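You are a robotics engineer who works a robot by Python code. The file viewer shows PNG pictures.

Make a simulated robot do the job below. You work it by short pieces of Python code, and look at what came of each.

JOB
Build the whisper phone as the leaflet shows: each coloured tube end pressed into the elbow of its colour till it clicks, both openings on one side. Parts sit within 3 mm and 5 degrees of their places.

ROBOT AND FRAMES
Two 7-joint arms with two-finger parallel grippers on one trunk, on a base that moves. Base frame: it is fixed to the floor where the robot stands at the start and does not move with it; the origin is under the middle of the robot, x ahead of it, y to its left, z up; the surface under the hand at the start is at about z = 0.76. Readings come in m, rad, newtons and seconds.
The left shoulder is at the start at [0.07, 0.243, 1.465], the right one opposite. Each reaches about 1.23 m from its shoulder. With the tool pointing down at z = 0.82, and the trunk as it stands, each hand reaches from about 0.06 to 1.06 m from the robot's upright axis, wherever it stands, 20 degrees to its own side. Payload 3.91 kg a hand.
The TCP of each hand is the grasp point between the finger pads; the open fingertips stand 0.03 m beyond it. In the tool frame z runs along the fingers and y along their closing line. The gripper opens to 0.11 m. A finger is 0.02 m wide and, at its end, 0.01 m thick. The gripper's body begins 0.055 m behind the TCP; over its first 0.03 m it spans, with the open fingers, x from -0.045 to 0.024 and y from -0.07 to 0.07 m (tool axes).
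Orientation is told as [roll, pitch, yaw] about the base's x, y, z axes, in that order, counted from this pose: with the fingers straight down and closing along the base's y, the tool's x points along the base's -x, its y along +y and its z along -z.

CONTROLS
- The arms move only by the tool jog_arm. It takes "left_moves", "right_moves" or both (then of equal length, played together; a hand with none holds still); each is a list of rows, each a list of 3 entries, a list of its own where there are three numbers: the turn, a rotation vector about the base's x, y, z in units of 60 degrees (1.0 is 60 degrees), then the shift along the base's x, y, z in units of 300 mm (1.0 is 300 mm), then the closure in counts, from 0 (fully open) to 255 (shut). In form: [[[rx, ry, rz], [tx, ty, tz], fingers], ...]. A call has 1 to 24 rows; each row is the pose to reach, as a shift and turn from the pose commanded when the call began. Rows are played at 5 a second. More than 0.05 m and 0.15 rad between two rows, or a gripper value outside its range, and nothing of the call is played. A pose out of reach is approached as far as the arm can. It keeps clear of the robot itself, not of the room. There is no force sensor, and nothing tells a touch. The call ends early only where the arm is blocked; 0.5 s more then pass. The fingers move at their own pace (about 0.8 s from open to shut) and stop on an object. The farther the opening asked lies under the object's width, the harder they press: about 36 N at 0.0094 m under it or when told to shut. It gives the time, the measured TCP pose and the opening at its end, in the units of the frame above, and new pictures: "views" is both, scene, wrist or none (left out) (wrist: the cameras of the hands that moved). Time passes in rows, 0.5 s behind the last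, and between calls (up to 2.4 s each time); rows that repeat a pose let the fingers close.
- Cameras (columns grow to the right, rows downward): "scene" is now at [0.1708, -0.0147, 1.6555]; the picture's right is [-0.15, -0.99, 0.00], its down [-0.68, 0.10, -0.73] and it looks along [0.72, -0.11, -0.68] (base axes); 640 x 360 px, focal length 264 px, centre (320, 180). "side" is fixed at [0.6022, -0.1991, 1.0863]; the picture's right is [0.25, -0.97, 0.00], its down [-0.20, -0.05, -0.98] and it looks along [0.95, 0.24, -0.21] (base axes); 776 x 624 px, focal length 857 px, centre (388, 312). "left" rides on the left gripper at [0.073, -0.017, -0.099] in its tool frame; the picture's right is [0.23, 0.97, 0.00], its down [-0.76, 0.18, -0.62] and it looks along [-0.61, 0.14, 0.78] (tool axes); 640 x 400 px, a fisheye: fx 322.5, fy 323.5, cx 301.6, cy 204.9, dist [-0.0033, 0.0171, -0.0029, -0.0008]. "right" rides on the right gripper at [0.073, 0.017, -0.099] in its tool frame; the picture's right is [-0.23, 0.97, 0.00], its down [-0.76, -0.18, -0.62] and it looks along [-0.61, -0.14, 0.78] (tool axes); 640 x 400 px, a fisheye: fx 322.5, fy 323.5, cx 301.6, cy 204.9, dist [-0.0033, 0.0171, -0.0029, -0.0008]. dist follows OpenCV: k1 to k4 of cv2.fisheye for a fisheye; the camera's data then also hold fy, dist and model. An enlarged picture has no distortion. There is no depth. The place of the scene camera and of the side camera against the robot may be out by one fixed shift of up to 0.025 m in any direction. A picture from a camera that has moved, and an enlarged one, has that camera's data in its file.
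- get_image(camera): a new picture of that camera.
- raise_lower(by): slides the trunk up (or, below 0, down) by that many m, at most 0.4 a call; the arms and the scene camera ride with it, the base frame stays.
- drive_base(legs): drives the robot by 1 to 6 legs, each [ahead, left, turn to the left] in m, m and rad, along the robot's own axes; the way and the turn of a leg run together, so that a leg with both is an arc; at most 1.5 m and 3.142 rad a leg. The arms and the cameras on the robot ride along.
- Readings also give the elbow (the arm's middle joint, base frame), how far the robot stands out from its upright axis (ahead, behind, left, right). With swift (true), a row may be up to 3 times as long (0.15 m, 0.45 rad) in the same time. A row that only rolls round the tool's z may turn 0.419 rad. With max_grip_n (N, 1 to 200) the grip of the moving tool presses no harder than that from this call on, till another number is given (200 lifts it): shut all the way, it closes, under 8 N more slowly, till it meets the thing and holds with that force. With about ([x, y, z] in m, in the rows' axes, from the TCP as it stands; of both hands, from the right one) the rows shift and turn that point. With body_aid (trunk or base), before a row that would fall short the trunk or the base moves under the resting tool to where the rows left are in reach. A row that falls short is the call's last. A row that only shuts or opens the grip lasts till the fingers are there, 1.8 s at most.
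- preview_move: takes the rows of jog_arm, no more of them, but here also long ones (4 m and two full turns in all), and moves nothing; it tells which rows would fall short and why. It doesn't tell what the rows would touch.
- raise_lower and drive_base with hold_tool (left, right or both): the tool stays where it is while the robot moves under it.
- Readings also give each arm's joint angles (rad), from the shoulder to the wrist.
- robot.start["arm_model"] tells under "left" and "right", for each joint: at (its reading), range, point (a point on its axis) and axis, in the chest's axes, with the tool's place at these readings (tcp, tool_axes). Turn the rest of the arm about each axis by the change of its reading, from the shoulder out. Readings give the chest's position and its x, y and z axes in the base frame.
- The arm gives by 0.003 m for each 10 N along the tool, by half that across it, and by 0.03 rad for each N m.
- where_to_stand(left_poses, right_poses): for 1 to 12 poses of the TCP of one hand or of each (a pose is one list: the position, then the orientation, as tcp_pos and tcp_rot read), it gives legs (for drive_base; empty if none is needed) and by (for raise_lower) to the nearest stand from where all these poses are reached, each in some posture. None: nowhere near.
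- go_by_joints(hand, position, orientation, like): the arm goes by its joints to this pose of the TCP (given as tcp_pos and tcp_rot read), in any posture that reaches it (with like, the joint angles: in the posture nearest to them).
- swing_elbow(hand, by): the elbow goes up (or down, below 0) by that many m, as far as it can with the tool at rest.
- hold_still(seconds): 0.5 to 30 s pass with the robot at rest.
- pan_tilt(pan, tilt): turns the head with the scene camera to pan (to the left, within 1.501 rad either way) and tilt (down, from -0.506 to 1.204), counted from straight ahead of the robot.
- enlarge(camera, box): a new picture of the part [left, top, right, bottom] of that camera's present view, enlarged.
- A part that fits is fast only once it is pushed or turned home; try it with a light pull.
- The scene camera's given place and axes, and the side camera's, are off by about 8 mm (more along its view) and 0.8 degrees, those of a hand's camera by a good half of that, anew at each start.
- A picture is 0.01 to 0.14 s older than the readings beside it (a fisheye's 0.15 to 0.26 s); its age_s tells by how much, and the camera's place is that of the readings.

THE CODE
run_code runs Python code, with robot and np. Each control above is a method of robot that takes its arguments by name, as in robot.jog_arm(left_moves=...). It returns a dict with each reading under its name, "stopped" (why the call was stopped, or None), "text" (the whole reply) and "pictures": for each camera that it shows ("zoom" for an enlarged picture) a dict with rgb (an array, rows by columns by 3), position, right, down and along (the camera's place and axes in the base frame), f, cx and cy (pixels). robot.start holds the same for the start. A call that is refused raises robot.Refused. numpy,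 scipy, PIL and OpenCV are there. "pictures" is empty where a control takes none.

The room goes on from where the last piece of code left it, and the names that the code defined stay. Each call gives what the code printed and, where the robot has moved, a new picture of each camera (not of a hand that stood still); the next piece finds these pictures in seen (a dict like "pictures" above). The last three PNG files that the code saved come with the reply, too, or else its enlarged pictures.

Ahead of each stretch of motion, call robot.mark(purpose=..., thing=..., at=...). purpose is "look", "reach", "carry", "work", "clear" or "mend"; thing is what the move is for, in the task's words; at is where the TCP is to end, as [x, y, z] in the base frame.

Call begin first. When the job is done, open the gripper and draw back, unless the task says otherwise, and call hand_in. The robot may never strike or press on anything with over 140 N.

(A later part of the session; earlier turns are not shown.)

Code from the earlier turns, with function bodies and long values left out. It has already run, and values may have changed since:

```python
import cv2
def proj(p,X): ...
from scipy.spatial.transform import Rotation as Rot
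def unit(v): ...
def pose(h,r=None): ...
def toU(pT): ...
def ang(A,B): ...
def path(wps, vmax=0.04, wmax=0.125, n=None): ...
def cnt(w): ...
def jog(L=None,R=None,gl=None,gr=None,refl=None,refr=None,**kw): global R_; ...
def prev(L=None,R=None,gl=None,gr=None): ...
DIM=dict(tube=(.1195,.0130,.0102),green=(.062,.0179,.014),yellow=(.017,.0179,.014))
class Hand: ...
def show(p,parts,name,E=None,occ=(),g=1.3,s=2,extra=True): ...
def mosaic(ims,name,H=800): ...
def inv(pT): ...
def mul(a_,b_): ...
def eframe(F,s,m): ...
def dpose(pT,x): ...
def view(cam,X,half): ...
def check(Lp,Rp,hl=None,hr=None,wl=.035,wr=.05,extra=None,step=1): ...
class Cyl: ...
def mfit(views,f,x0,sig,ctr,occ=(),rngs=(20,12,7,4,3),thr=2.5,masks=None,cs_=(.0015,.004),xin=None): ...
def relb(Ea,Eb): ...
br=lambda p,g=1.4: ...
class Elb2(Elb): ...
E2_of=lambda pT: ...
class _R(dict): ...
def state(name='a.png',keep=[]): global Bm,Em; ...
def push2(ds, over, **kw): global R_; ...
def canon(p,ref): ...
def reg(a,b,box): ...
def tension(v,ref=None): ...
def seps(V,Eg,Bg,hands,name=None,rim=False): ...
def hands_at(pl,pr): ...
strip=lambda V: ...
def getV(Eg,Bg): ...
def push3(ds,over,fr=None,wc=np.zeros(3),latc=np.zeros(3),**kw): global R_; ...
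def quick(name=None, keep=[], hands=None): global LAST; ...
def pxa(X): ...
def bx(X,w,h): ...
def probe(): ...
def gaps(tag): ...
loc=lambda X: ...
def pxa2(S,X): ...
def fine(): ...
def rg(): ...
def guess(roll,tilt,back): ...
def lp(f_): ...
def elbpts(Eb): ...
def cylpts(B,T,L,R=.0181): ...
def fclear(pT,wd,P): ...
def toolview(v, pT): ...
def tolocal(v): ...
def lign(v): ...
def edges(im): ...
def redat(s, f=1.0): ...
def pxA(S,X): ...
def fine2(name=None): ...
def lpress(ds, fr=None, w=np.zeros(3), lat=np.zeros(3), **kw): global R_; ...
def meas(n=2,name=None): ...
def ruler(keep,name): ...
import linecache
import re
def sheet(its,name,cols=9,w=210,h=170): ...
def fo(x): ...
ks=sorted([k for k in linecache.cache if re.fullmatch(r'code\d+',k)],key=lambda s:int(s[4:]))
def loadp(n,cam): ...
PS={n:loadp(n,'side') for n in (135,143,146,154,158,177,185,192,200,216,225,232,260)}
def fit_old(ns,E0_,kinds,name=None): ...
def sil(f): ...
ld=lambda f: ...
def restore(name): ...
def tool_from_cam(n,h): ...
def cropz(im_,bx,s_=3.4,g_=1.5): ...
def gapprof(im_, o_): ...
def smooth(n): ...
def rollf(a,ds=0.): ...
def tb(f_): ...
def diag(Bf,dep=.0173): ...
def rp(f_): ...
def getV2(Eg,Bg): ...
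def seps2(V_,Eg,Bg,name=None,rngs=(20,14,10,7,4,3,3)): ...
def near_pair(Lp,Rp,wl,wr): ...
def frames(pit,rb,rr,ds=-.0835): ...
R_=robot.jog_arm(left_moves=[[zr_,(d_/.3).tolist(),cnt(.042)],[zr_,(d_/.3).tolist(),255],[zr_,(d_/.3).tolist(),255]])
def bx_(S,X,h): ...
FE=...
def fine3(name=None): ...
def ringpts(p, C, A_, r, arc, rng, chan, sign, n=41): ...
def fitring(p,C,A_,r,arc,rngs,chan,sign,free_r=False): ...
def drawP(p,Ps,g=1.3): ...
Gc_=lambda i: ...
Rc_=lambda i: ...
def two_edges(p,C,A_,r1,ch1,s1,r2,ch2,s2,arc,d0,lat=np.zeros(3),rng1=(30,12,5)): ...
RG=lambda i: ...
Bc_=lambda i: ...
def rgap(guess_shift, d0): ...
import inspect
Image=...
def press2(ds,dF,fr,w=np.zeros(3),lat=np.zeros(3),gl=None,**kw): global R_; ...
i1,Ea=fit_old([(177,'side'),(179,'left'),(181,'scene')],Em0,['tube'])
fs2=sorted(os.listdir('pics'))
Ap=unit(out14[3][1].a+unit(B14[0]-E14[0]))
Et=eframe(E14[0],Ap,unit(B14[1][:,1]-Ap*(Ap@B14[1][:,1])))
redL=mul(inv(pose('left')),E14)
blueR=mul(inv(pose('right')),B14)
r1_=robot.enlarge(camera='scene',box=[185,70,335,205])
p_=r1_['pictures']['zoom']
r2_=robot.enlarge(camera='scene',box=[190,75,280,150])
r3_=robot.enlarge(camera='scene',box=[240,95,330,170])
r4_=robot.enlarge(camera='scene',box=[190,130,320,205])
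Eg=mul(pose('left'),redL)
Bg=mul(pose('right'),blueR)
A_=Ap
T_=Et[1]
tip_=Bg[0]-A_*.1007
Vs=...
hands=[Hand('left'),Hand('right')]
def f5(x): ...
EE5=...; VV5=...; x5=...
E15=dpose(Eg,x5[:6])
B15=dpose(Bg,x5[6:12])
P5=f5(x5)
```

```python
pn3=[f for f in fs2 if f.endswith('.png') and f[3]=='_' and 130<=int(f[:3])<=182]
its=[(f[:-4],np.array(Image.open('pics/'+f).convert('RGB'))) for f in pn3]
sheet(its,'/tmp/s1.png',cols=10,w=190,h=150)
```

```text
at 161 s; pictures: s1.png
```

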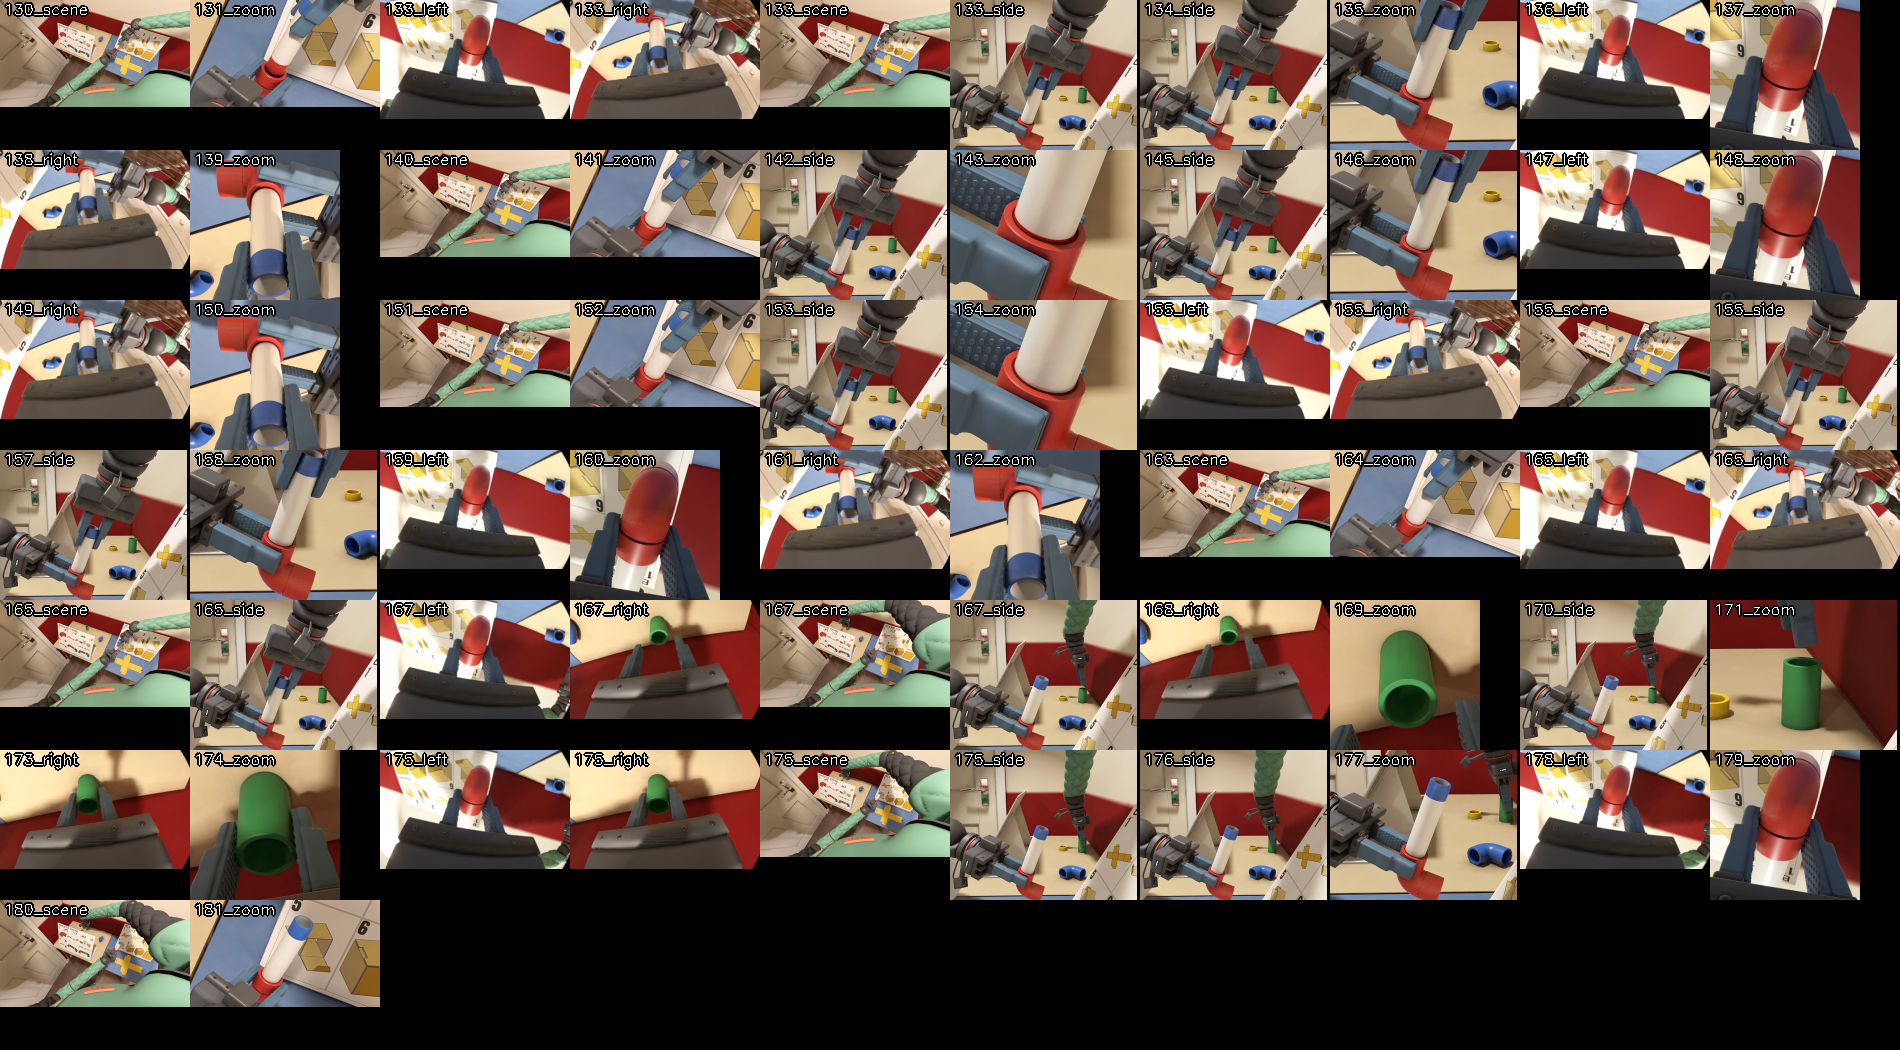

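```python
for ns in ([(135,'side'),(141,'scene')],[(143,'side'),(135,'side'),(141,'scene')],[(146,'side'),(152,'scene')],[(154,'side'),(146,'side'),(152,'scene')],[(158,'side'),(164,'scene')],[(177,'side'),(181,'scene')]):
    print(ns); i_,E_=fit_old(ns,Ea,['tube'])
row=[]
for n in (143,154,158,177):
    im_=br({'rgb':canon(PS[n],PS[154])},1.3)[150:520,200:700].copy(); im_=cv2.resize(im_,None,fx=1.8,fy=1.8,interpolation=cv2.INTER_CUBIC); cv2.putText(im_,str(n),(10,30),0,1,(0,0,0),2); row.append(im_)
Image.fromarray(np.vstack([np.hstack(row[:2]),np.hstack(row[2:])])).save('/tmp/a.png')
```

```text
[(135, 'side'), (141, 'scene')]
n [356, 195] med px [0.16, 0.12]
cams [[-0.8, 0.9, -0.1, 0.3, 0.3, 0.1], [0.7, -1.4, 0.2, -0.4, -0.4, -0.1]]
  tube base [-19.19  -0.2    0.24] top [101.3   -1.11  -1.19] tilt [-0.43 -0.68]
  down [-0.9347  0.3534 -0.0388]
[(143, 'side'), (135, 'side'), (141, 'scene')]
n [154, 359, 199] med px [0.11, 0.18, 0.13]
cams [[-0.2, 0.8, -0.3, -0.1, -0.1, -0.1], [-0.7, 0.6, 0.1, 0.4, 0.4, 0.3], [0.7, -1.7, 0.3, -0.5, -0.4, -0.2]]
  tube base [-19.09  -0.17   0.12] top [101.4   -1.21  -1.2 ] tilt [-0.5  -0.63]
  down [-0.9343  0.3543 -0.0407]
[(146, 'side'), (152, 'scene')]
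n [368, 199] med px [0.16, 0.11]
cams [[-0.9, 0.7, 0.3, 0.1, 0.2, 0.1], [0.6, -1.5, 0.6, -0.1, -0.3, -0.1]]
  tube base [-19.74   0.     0.11] top [100.76   0.2   -0.85] tilt [ 0.09 -0.46]
  down [-0.9372  0.3459 -0.0456]
[(154, 'side'), (146, 'side'), (152, 'scene')]
n [143, 368, 194] med px [0.07, 0.17, 0.12]
cams [[-0.0, 0.7, -0.2, -0.4, 0.0, -0.1], [-0.9, 0.4, 0.3, 0.5, 0.3, 0.3], [0.6, -1.9, 0.7, -0.2, -0.3, -0.1]]
  tube base [-19.71   0.08   0.08] top [100.79   0.23  -0.83] tilt [ 0.07 -0.43]
  down [-0.9371  0.3461 -0.0463]
[(158, 'side'), (164, 'scene')]
n [342, 195] med px [0.19, 0.12]
cams [[-1.0, 0.9, -0.6, 0.3, 0.3, 0.1], [0.7, -0.9, 0.1, -0.3, -0.3, -0.1]]
  tube base [-19.48  -0.02  -0.15] top [101.02   0.3   -0.07] tilt [0.15 0.04]
  down [-0.9387  0.3404 -0.054 ]
[(177, 'side'), (181, 'scene')]
n [424, 302] med px [0.19, 0.11]
cams [[-0.7, 1.0, -0.4, 0.2, 0.3, 0.1], [0.6, -1.0, 0.4, -0.2, -0.3, -0.1]]
  tube base [-19.7    0.05   0.03] top [100.8    0.15  -0.73] tilt [ 0.04 -0.36]
  down [-0.9382  0.3419 -0.0534]
at 161 s; pictures: a.png
```

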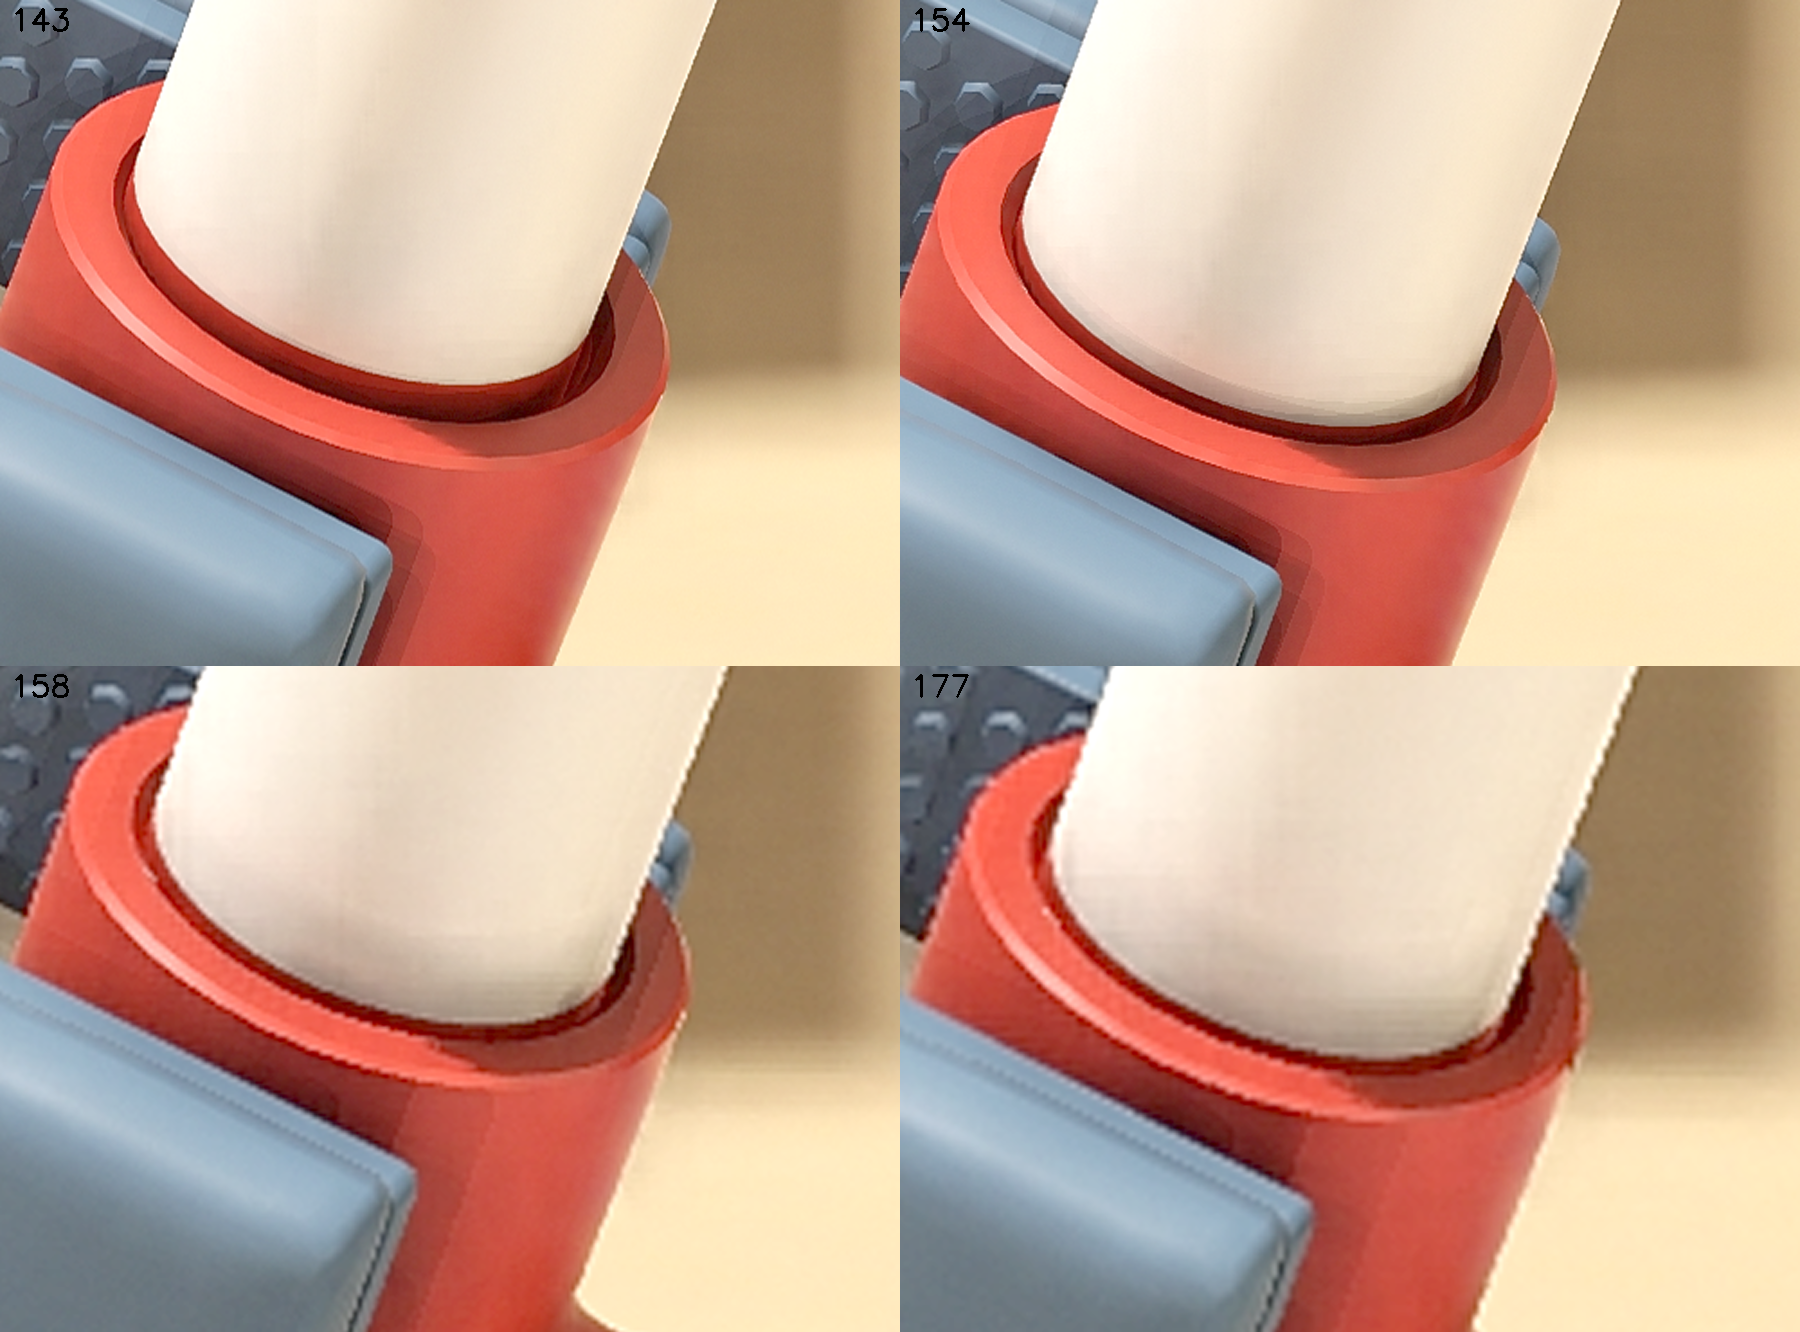

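```python
Tu=P5[4]; Ap=unit(Tu.a+unit(B15[0]-Tu.B)); Et=eframe(Tu.B,Ap,unit(B15[1][:,1]-Ap*(Ap@B15[1][:,1])))
redL=mul(inv(pose('left')),E15); blueR=mul(inv(pose('right')),B15); tipR=mul(inv(pose('right')),Et)
Rt=Rot.from_rotvec(Ap*np.radians(-2.7)).as_matrix()@Et[1]
def redpose(z): return mul((Tu.B-Ap*z,Rt),inv(redL))
z0_=(Tu.B-E15[0])@Ap; print(z0_)
Lp_=[path([pose('left'),redpose(z0_-.003)],n=1)[-1]]+[redpose(z*1e-3) for z in(9,4,0,-4.5,-9.5,-14,-17,-18.6,-18.8,-18.8)]
print((Et[1].T@(Lp_[0][0]-pose('left')[0])*1e3).round(2),(Et[1].T@Rot.from_matrix(Lp_[0][1]@pose('left')[1].T).as_rotvec(degrees=True)).round(2))
robot.mark(purpose='mend',thing='red elbow back onto the red tube end',at=[float(x) for x in Lp_[-1][0]])
pr_b=pose('right'); r=jog(L=Lp_,gl=255)
print('right moved',(Et[1].T@(pose('right')[0]-pr_b[0])*1e3).round(2))
o12_,im12_=fine3('/tmp/f.png')
Eg=mul(pose('left'),redL); Bg=mul(pose('right'),blueR)
V16=getV2(Eg,Bg); out16=seps2(V16,Eg,Bg,None); E16,B16=out16[0],out16[1]
```

```text
0.01688221838899277
[2.77 0.49 0.06] [-1.95  0.98 -0.86]
left err mm [ 0.7015  1.0424 -1.4226] deg [-0.05 -0.24 -0.15]
t 163.9 stopped None
left uvz [ 0.9118 -0.2452  0.9294] rot [-1.218, 0.012, -0.616] w 0.0344 q [0.113, 0.131, -1.028, 1.838, 0.939, -0.773, 0.768] elb [1.1993 0.3494 0.9284]
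right uvz [ 0.9737 -0.3685  0.9264] rot [0.493, 0.449, -1.26] w 0.0414 q [1.061, 1.299, -1.791, 1.965, 1.881, -0.63, 1.054] elb [ 0.4796 -0.4034  1.369 ]
right moved [ 0.08 -0.1  -0.05]
{'red': (0.86, 0.25, 0.81), 'lfinger': (-4.71, -0.06, 0.99), 'blue': (-0.19, -0.07, 1.0), 'rfinger': (-0.03, -0.04, 0.99)}
n [607, 413, 438, 249, 362, 159, 388] med px [0.28, 0.22, 0.2, 0.28, 0.23, 0.25, 0.2]
cams [[-1.7, 0.1, -0.1, 0.8, -1.2, 0.7], [-1.4, 0.3, -0.1, -1.3, -0.4, 0.3], [0.3, -1.4, 0.6, 0.9, 0.5, 0.7], [1.8, -0.0, -0.4, -0.2, -0.1, -0.3], [1.8, 0.1, -0.8, -0.0, 0.3, -1.1], [1.1, 1.1, 0.8, 0.4, 0.2, -0.7], [-1.7, 0.1, -0.0, -0.9, 0.2, 0.0]]
depth mm 19.32  lateral (m,n) mm [0.97 0.32]  turn deg (roll,about m,about n) [ 2.05 -0.41  0.16]
green in red frame [1.24 0.41 0.55] [0.46 0.36] ring top to blue 0.63 sd [0.3  0.2  0.27 0.19 0.35 0.31]
at 164 s; pictures: scene, left, side, f.png
```

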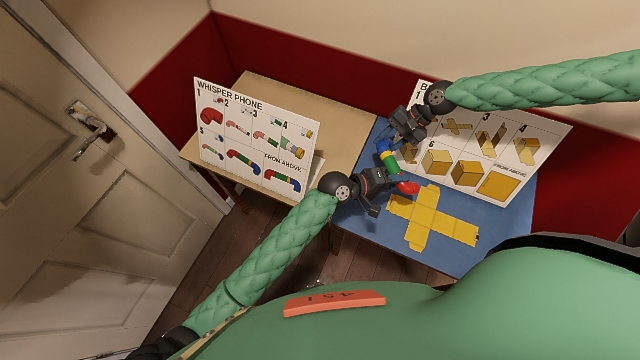

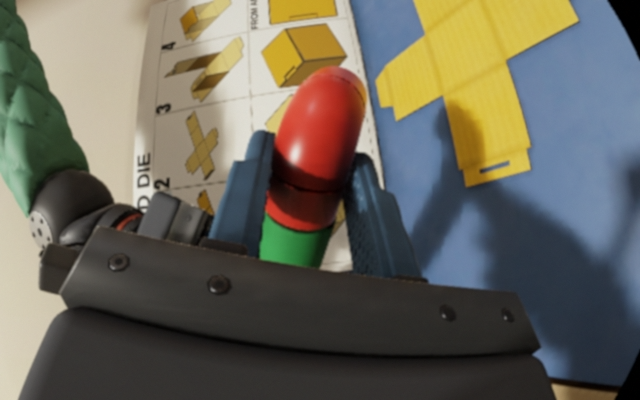

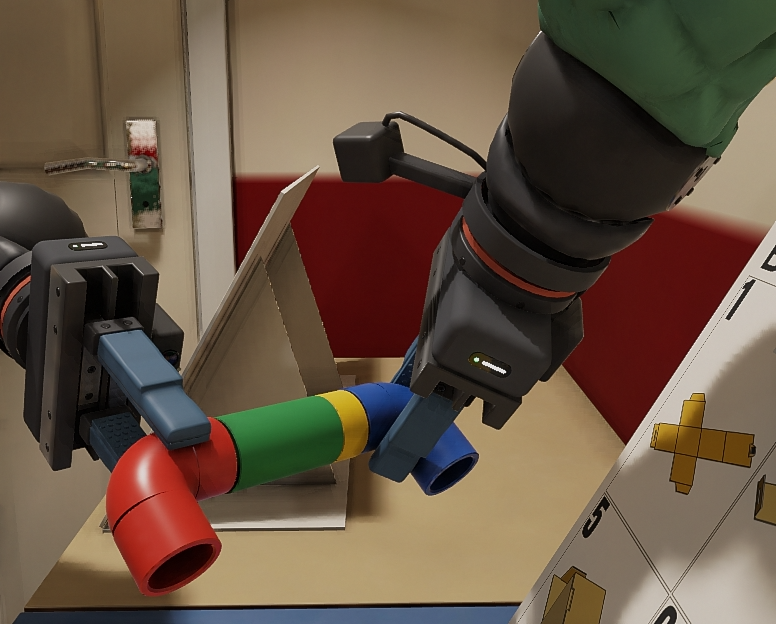

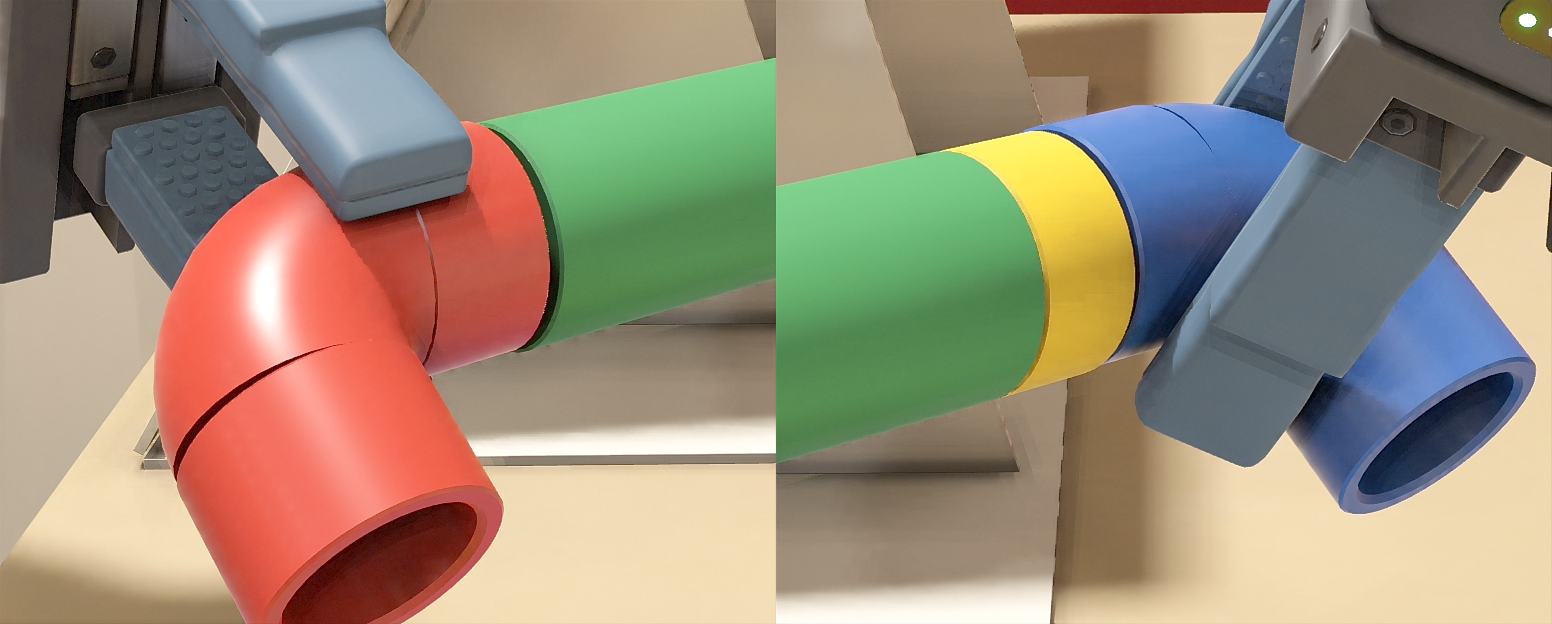

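```python
Ap=unit(Ap+unit(B16[0]-E16[0])); Et=eframe(E16[0],Ap,unit(B16[1][:,1]-Ap*(Ap@B16[1][:,1]))); blueR=mul(inv(pose('right')),B16)
s_,m_,n_=Et[1].T; pl=pose('left'); print('tool in Et',(Et[1].T@pl[1]).round(3),(Et[1].T@(pl[0]-Et[0])*1e3).round(1))
Tp=np.c_[-s_,n_,m_]
def pusher(sf,mt=.004,E_=None,nn=0.):
    # front corner of the fingertips at (sf, mt) in the red elbow's frame
    E_=E_ or Et; return (E_[0]+s_*sf+m_*mt+n_*nn-Tp@np.array([-.0105,0,.030]),Tp)
pp_=pusher(-.0635); print('target',(Et[1].T@(pp_[0]-Et[0])*1e3).round(1),np.degrees(ang(pl[1],Tp)))
Lp_=[pl]+path([pl,pp_],n=6)+[pp_,pp_]
check([toU(x) for x in Lp_],None,wl=.046,step=2)
prev(L=Lp_,gl=148)
# clearance of the open fingers from the red elbow on the way
Ered=E2_of(E16)
def fing(P_,w):
    g_=np.array([[x,sg_*(w/2+y),z] for x in np.linspace(-.0105,.0105,7) for y in(0,.005,.01) for z in np.linspace(-.03,.031,14) for sg_ in(-1,1)])
    return Ered.sdf(P_[0]+g_@P_[1].T).min()*1e3
print([round(fing(P_,.046),1) for P_ in Lp_],'closed',fing(pp_,.006),[round(fing(pusher(-z*1e-3),.006),1) for z in(58,57,56,55,54)])
```

```text
tool in Et [[-0.998  0.053 -0.041]
 [-0.025  0.27   0.963]
 [ 0.062  0.962 -0.268]] [-20.2 -20.1   5.9]
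target [-74. -26.   0.] 16.065652879055058
0 [ 0.912 -0.245  0.929] [ 0.974 -0.369  0.926] LR 82 Lroom 112 Rroom 60 sw 14 111 mg 0.52 0.57 q6L -0.77 
2 [ 0.9   -0.232  0.933] [ 0.974 -0.369  0.926] LR 83 Lroom 126 Rroom 60 sw 11 111 mg 0.51 0.57 q6L -0.86 
4 [ 0.885 -0.215  0.938] [ 0.974 -0.369  0.926] LR 90 Lroom 131 Rroom 60 sw 8 111 mg 0.48 0.57 q6L -0.99 
6 [ 0.876 -0.206  0.94 ] [ 0.974 -0.369  0.926] LR 96 Lroom 133 Rroom 60 sw 6 111 mg 0.47 0.57 q6L -1.06 
8 [ 0.876 -0.206  0.94 ] [ 0.974 -0.369  0.926] LR 96 Lroom 133 Rroom 60 sw 6 111 mg 0.47 0.57 q6L -1.06 
every row is in reach
[np.float64(4.6), np.float64(3.8), np.float64(3.7), np.float64(4.0), np.float64(7.7), np.float64(13.5), np.float64(16.2), np.float64(16.2), np.float64(16.2)] closed 7.551931864874535 [np.float64(2.5), np.float64(1.6), np.float64(0.7), np.float64(-0.1), np.float64(-1.0)]
at 164 s; pictures: scene, side
```

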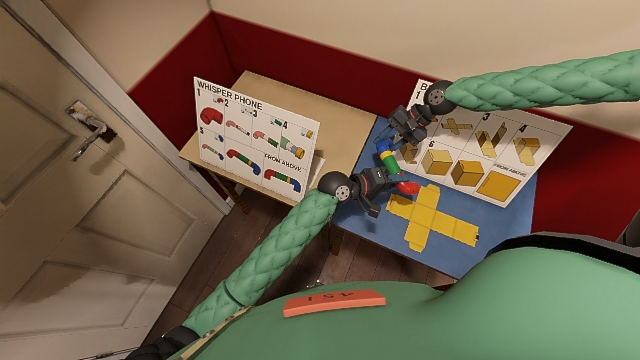

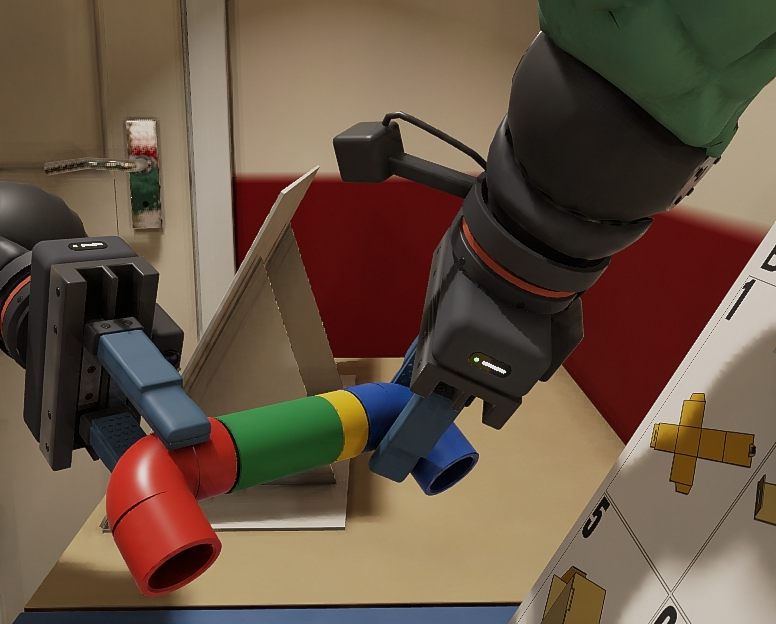

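```python
Lp_=[pl,pl]+path([pl,pp_],n=6)+[pp_,pp_,pp_]
robot.mark(purpose='reach',thing='back of the red elbow',at=[float(x) for x in pp_[0]])
r=jog(L=Lp_,gl=[cnt(.052)]*8+[cnt(.006)]*3)
Bg=mul(pose('right'),blueR); Eg=mul(Bg,mul(inv(B16),E16))
o13_,im13_=fine3()
V17=getV2(Eg,Bg); out17=seps2(V17,Eg,Bg,'/tmp/a.png'); E17,B17=out17[0],out17[1]
Ered=E2_of(E17); print('finger gap',fing(pose('left'),R_['left_width']))
z1_=view('side',E17[0]-s_*.05,.045); z2_=view('scene',E17[0]-s_*.05,.06); z3_=view('left',E17[0]-s_*.055,.04)
Image.fromarray(np.hstack([cv2.resize(br(z,1.2),(int(z['rgb'].shape[1]*500/z['rgb'].shape[0]),500)) for z in(z1_,z2_,z3_)])).save('/tmp/b.png')
```

```text
left err mm [ 1.0361 -2.1333  0.3666] deg [0.03 0.03 0.  ]
t 167.5 stopped None
left uvz [ 0.8769 -0.2079  0.9406] rot [-0.944, 0.048, -0.559] w 0.0053 q [0.045, 0.08, -1.056, 1.957, 0.538, -1.066, 1.091] elb [1.1507 0.359  0.926 ]
right uvz [ 0.9735 -0.3684  0.9263] rot [0.494, 0.446, -1.26] w 0.0414 q [1.061, 1.299, -1.791, 1.965, 1.88, -0.63, 1.054] elb [ 0.4831 -0.4002  1.37  ]
{'red': (-2.31, -1.77, 0.74), 'lfinger': (37.04, 14.05, 0.9), 'blue': (-0.47, 0.05, 1.0), 'rfinger': (-0.32, 0.13, 0.99)}
n [642, 416, 455, 253, 346, 13, 433] med px [0.31, 0.3, 0.2, 0.27, 0.26, 0.18, 0.24]
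cams [[-1.7, 0.1, 0.3, 0.1, 0.5, 0.2], [-1.3, 0.3, 0.1, -1.1, -0.1, -0.4], [0.6, -1.5, 0.7, 0.6, 0.0, 0.7], [1.9, -0.0, -0.0, 0.0, 0.2, -0.6], [1.9, 0.1, -0.4, -0.3, -0.3, 0.2], [0.3, 0.2, -0.3, -0.0, 0.0, 0.0], [-1.7, 0.1, 0.3, 0.4, 0.4, -0.5]]
depth mm 18.10  lateral (m,n) mm [3.4  1.35]  turn deg (roll,about m,about n) [-4.14 -1.54  1.61]
green in red frame [2.36 0.73 0.65] [2.04 1.06] ring top to blue 0.89 sd [0.32 0.25 0.3  0.2  0.37 0.32]
finger gap 4.834187945071148
at 168 s; pictures: scene, left, side, a.png
```

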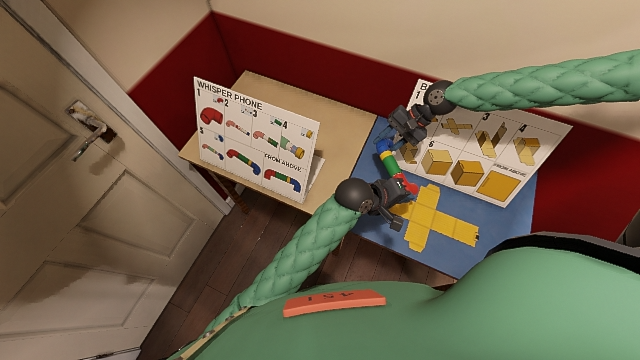

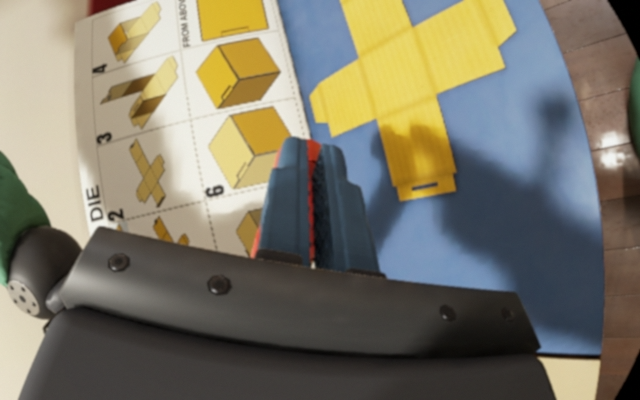

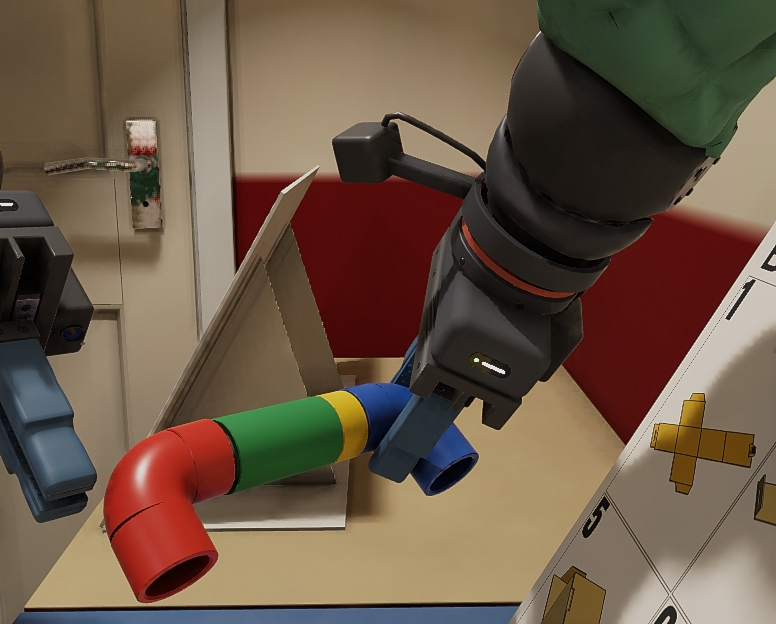

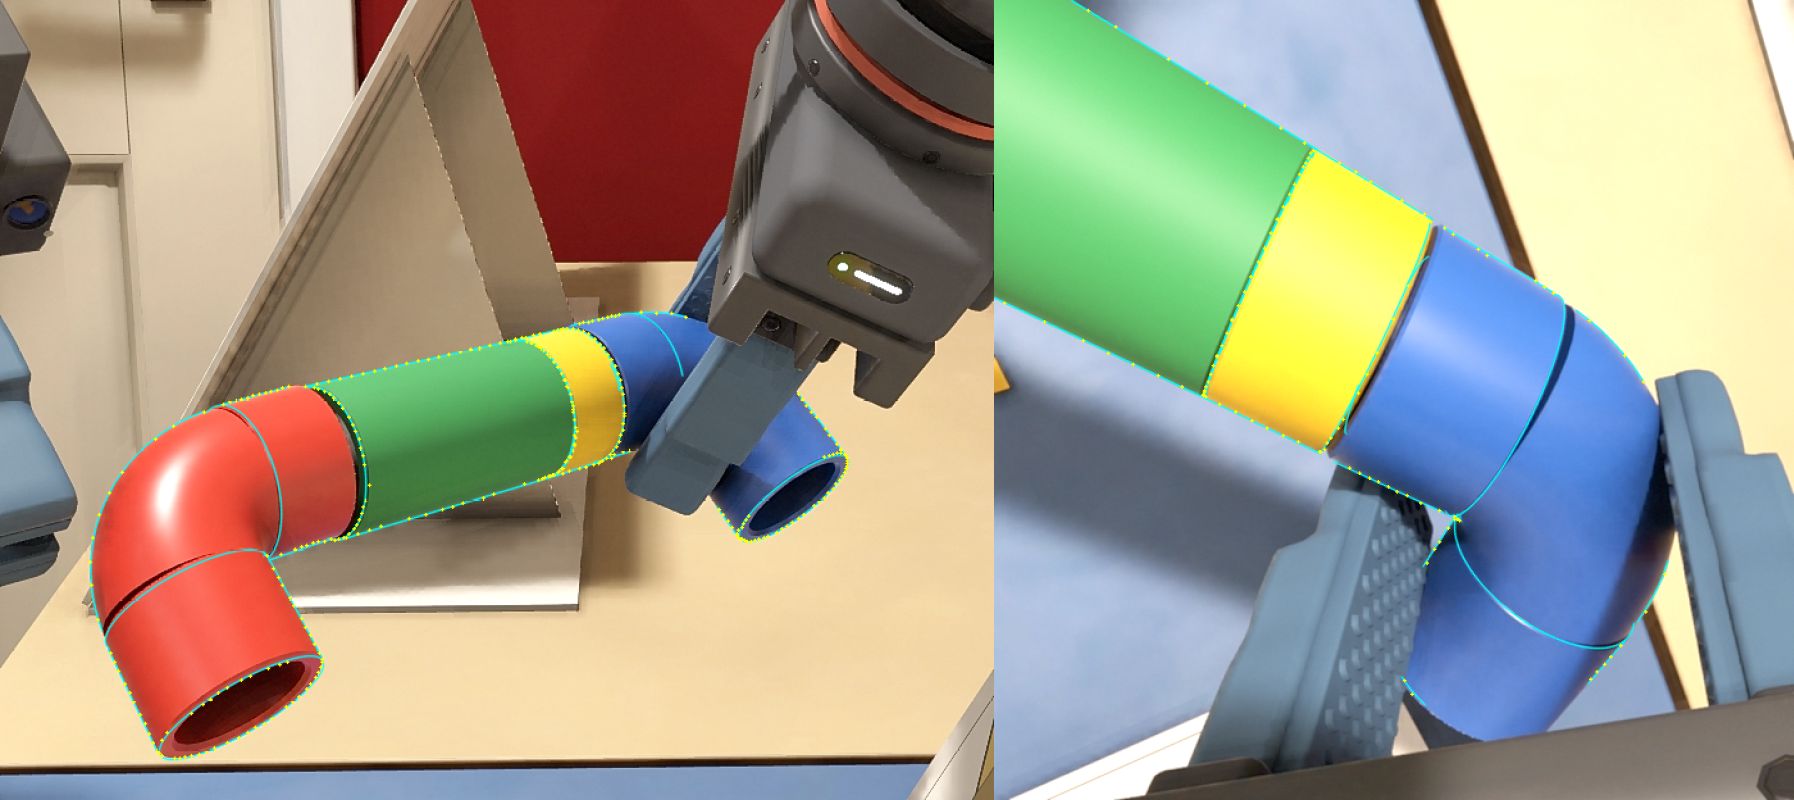

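View /tmp/b.png

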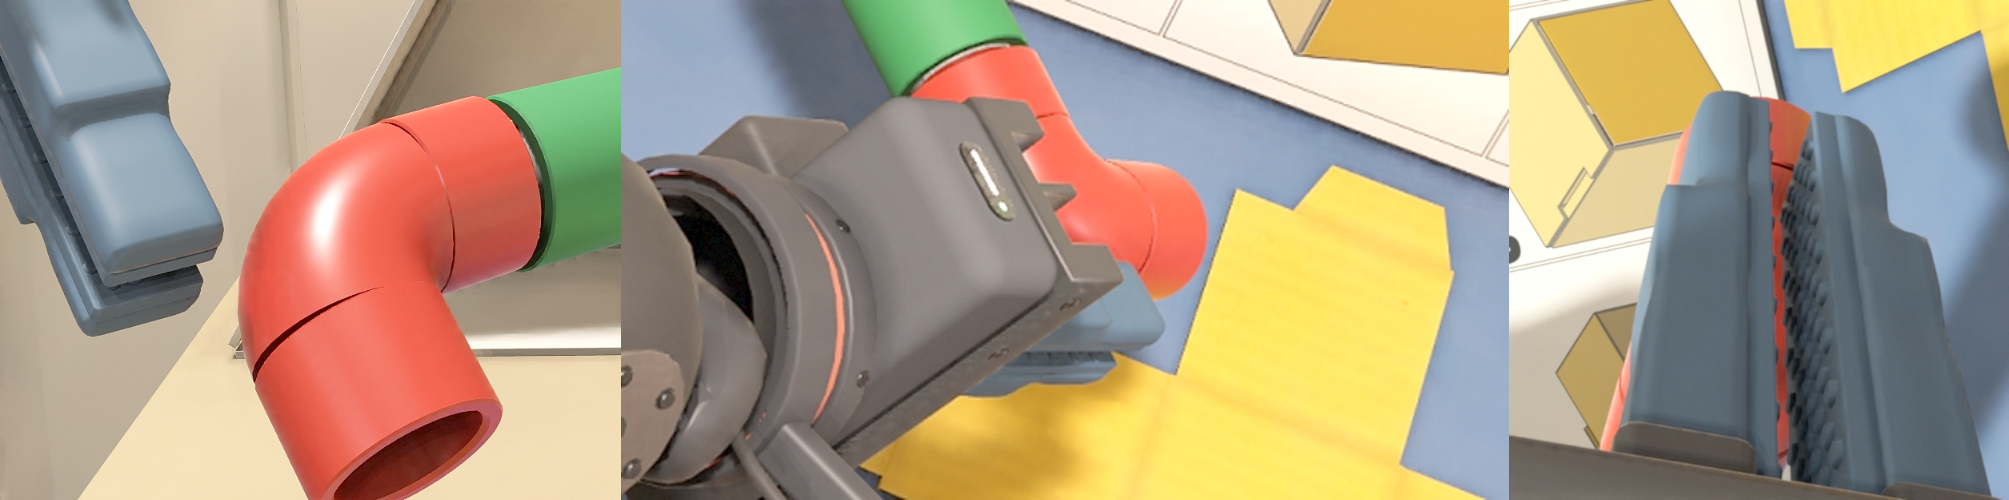

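```python
def pusher2(E_,sf,mt=.0035):
    T_=np.c_[-E_[1][:,0],E_[1][:,2],E_[1][:,1]]
    return (E_[0]+E_[1]@np.array([sf,mt,0])-T_@np.array([-.0105,0,.030]),T_)
print([(z,round(float(fing(pusher2(E17,-z*1e-3),.018)),2)) for z in(56,55,54,53,52,51)])
pl=pose('left'); tg=pusher2(E17,-.0525)
print((Et[1].T@(tg[0]-pl[0])*1e3).round(2),(Et[1].T@Rot.from_matrix(tg[1]@pl[1].T).as_rotvec(degrees=True)).round(2))
# where the fingers really are in the fixed camera, against the model
zz=view('side',pl[0]+pl[1][:,2]*.02,.04); hh=Hand('left')
cur_=[np.array([pl[0]+pl[1]@np.array([x,sg_*(R_['left_width']/2+y),z]) for x,z in((-.0105,-.0),(-.0105,.03),(.0105,.03),(.0105,0))]) for sg_ in(-1,1) for y in(0,.01)]
im_=br(zz,1.4).copy()
for c_ in cur_: cv2.polylines(im_,[proj(zz,c_).astype(np.int32)],False,(0,255,255),1)
Image.fromarray(im_).save('/tmp/a.png')
```

```text
[(56, 2.63), (55, 1.84), (54, 1.05), (53, 0.29), (52, -0.47), (51, -1.2)]
[6.6  1.4  0.36] [ 4.11  1.16 -2.12]
at 168 s; pictures: a.png
```

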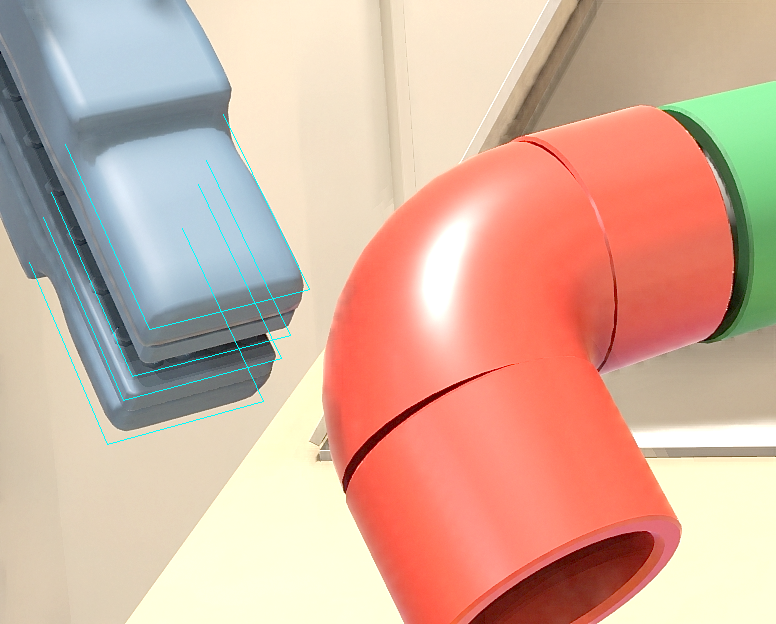

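```python
def pz(sf): 
    p_,T_=pusher2(E17,sf,.0042); return (p_+n_*.0005,T_)
Lp_=[pz(-z*1e-3) for z in(56.5,54,52.2,51,50.4,50.4,50.4)]
robot.mark(purpose='work',thing='red elbow pushed onto the red tube end till it clicks',at=[float(x) for x in pz(-.046)[0]])
pr_b=pose('right'); r=jog(L=Lp_,gl=cnt(.018))
print('right moved',(Et[1].T@(pose('right')[0]-pr_b[0])*1e3).round(2),'left err',(Et[1].T@(pose('left')[0]-Lp_[-1][0])*1e3).round(2))
FE['lfinger']=FE['red']
o14_,im14_=fine3('/tmp/f.png')
Bg=mul(pose('right'),blueR); Eg=mul(Bg,mul(inv(B17),E17)); Eg=(Eg[0]+s_*.001,Eg[1])
V18=getV2(Eg,Bg); out18=seps2(V18,Eg,Bg,None); E18,B18=out18[0],out18[1]
Image.fromarray(br(view('side',E18[0]-s_*.04,.045),1.3)).save('/tmp/a.png')
```

```text
left err mm [-1.0006 -0.2289 -0.6032] deg [0.14 0.08 0.02]
t 169.0 stopped None
left uvz [ 0.8811 -0.2151  0.9377] rot [-0.871, 0.012, -0.542] w 0.0183 q [0.058, 0.065, -1.063, 1.953, 0.461, -1.126, 1.121] elb [1.1512 0.3479 0.9261]
right uvz [ 0.9736 -0.3685  0.9262] rot [0.494, 0.446, -1.259] w 0.0414 q [1.061, 1.299, -1.791, 1.965, 1.88, -0.628, 1.056] elb [ 0.4812 -0.4004  1.3678]
right moved [0.14 0.08 0.06] left err [-0.5   1.08 -0.01]
{'red': (-1.21, -1.39, 0.75), 'lfinger': (-1.21, -1.39, 0.75), 'blue': (-0.08, 0.18, 1.0), 'rfinger': (-0.01, 0.37, 0.99)}
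n [645, 398, 394, 255, 350, 59, 424] med px [0.26, 0.26, 0.24, 0.3, 0.29, 0.15, 0.24]
cams [[-1.6, 0.2, 0.3, 0.1, 0.7, 0.2], [-1.3, 0.3, 0.2, -1.0, -0.0, 0.0], [0.5, -1.6, 0.7, 0.8, 0.0, 0.4], [1.9, -0.0, 0.0, -0.2, -0.1, -0.6], [1.9, 0.1, -0.4, -0.4, -0.6, -0.0], [0.4, 0.9, -0.6, 0.1, -0.2, -0.2], [-1.6, 0.2, 0.4, 0.7, 0.6, -0.3]]
depth mm 18.72  lateral (m,n) mm [4.46 0.6 ]  turn deg (roll,about m,about n) [-3.96 -1.02  2.33]
green in red frame [1.81 0.91 0.61] [2.72 0.62] ring top to blue 0.8 sd [0.31 0.23 0.32 0.2  0.37 0.32]
at 169 s; pictures: scene, left, side, f.png, a.png
```

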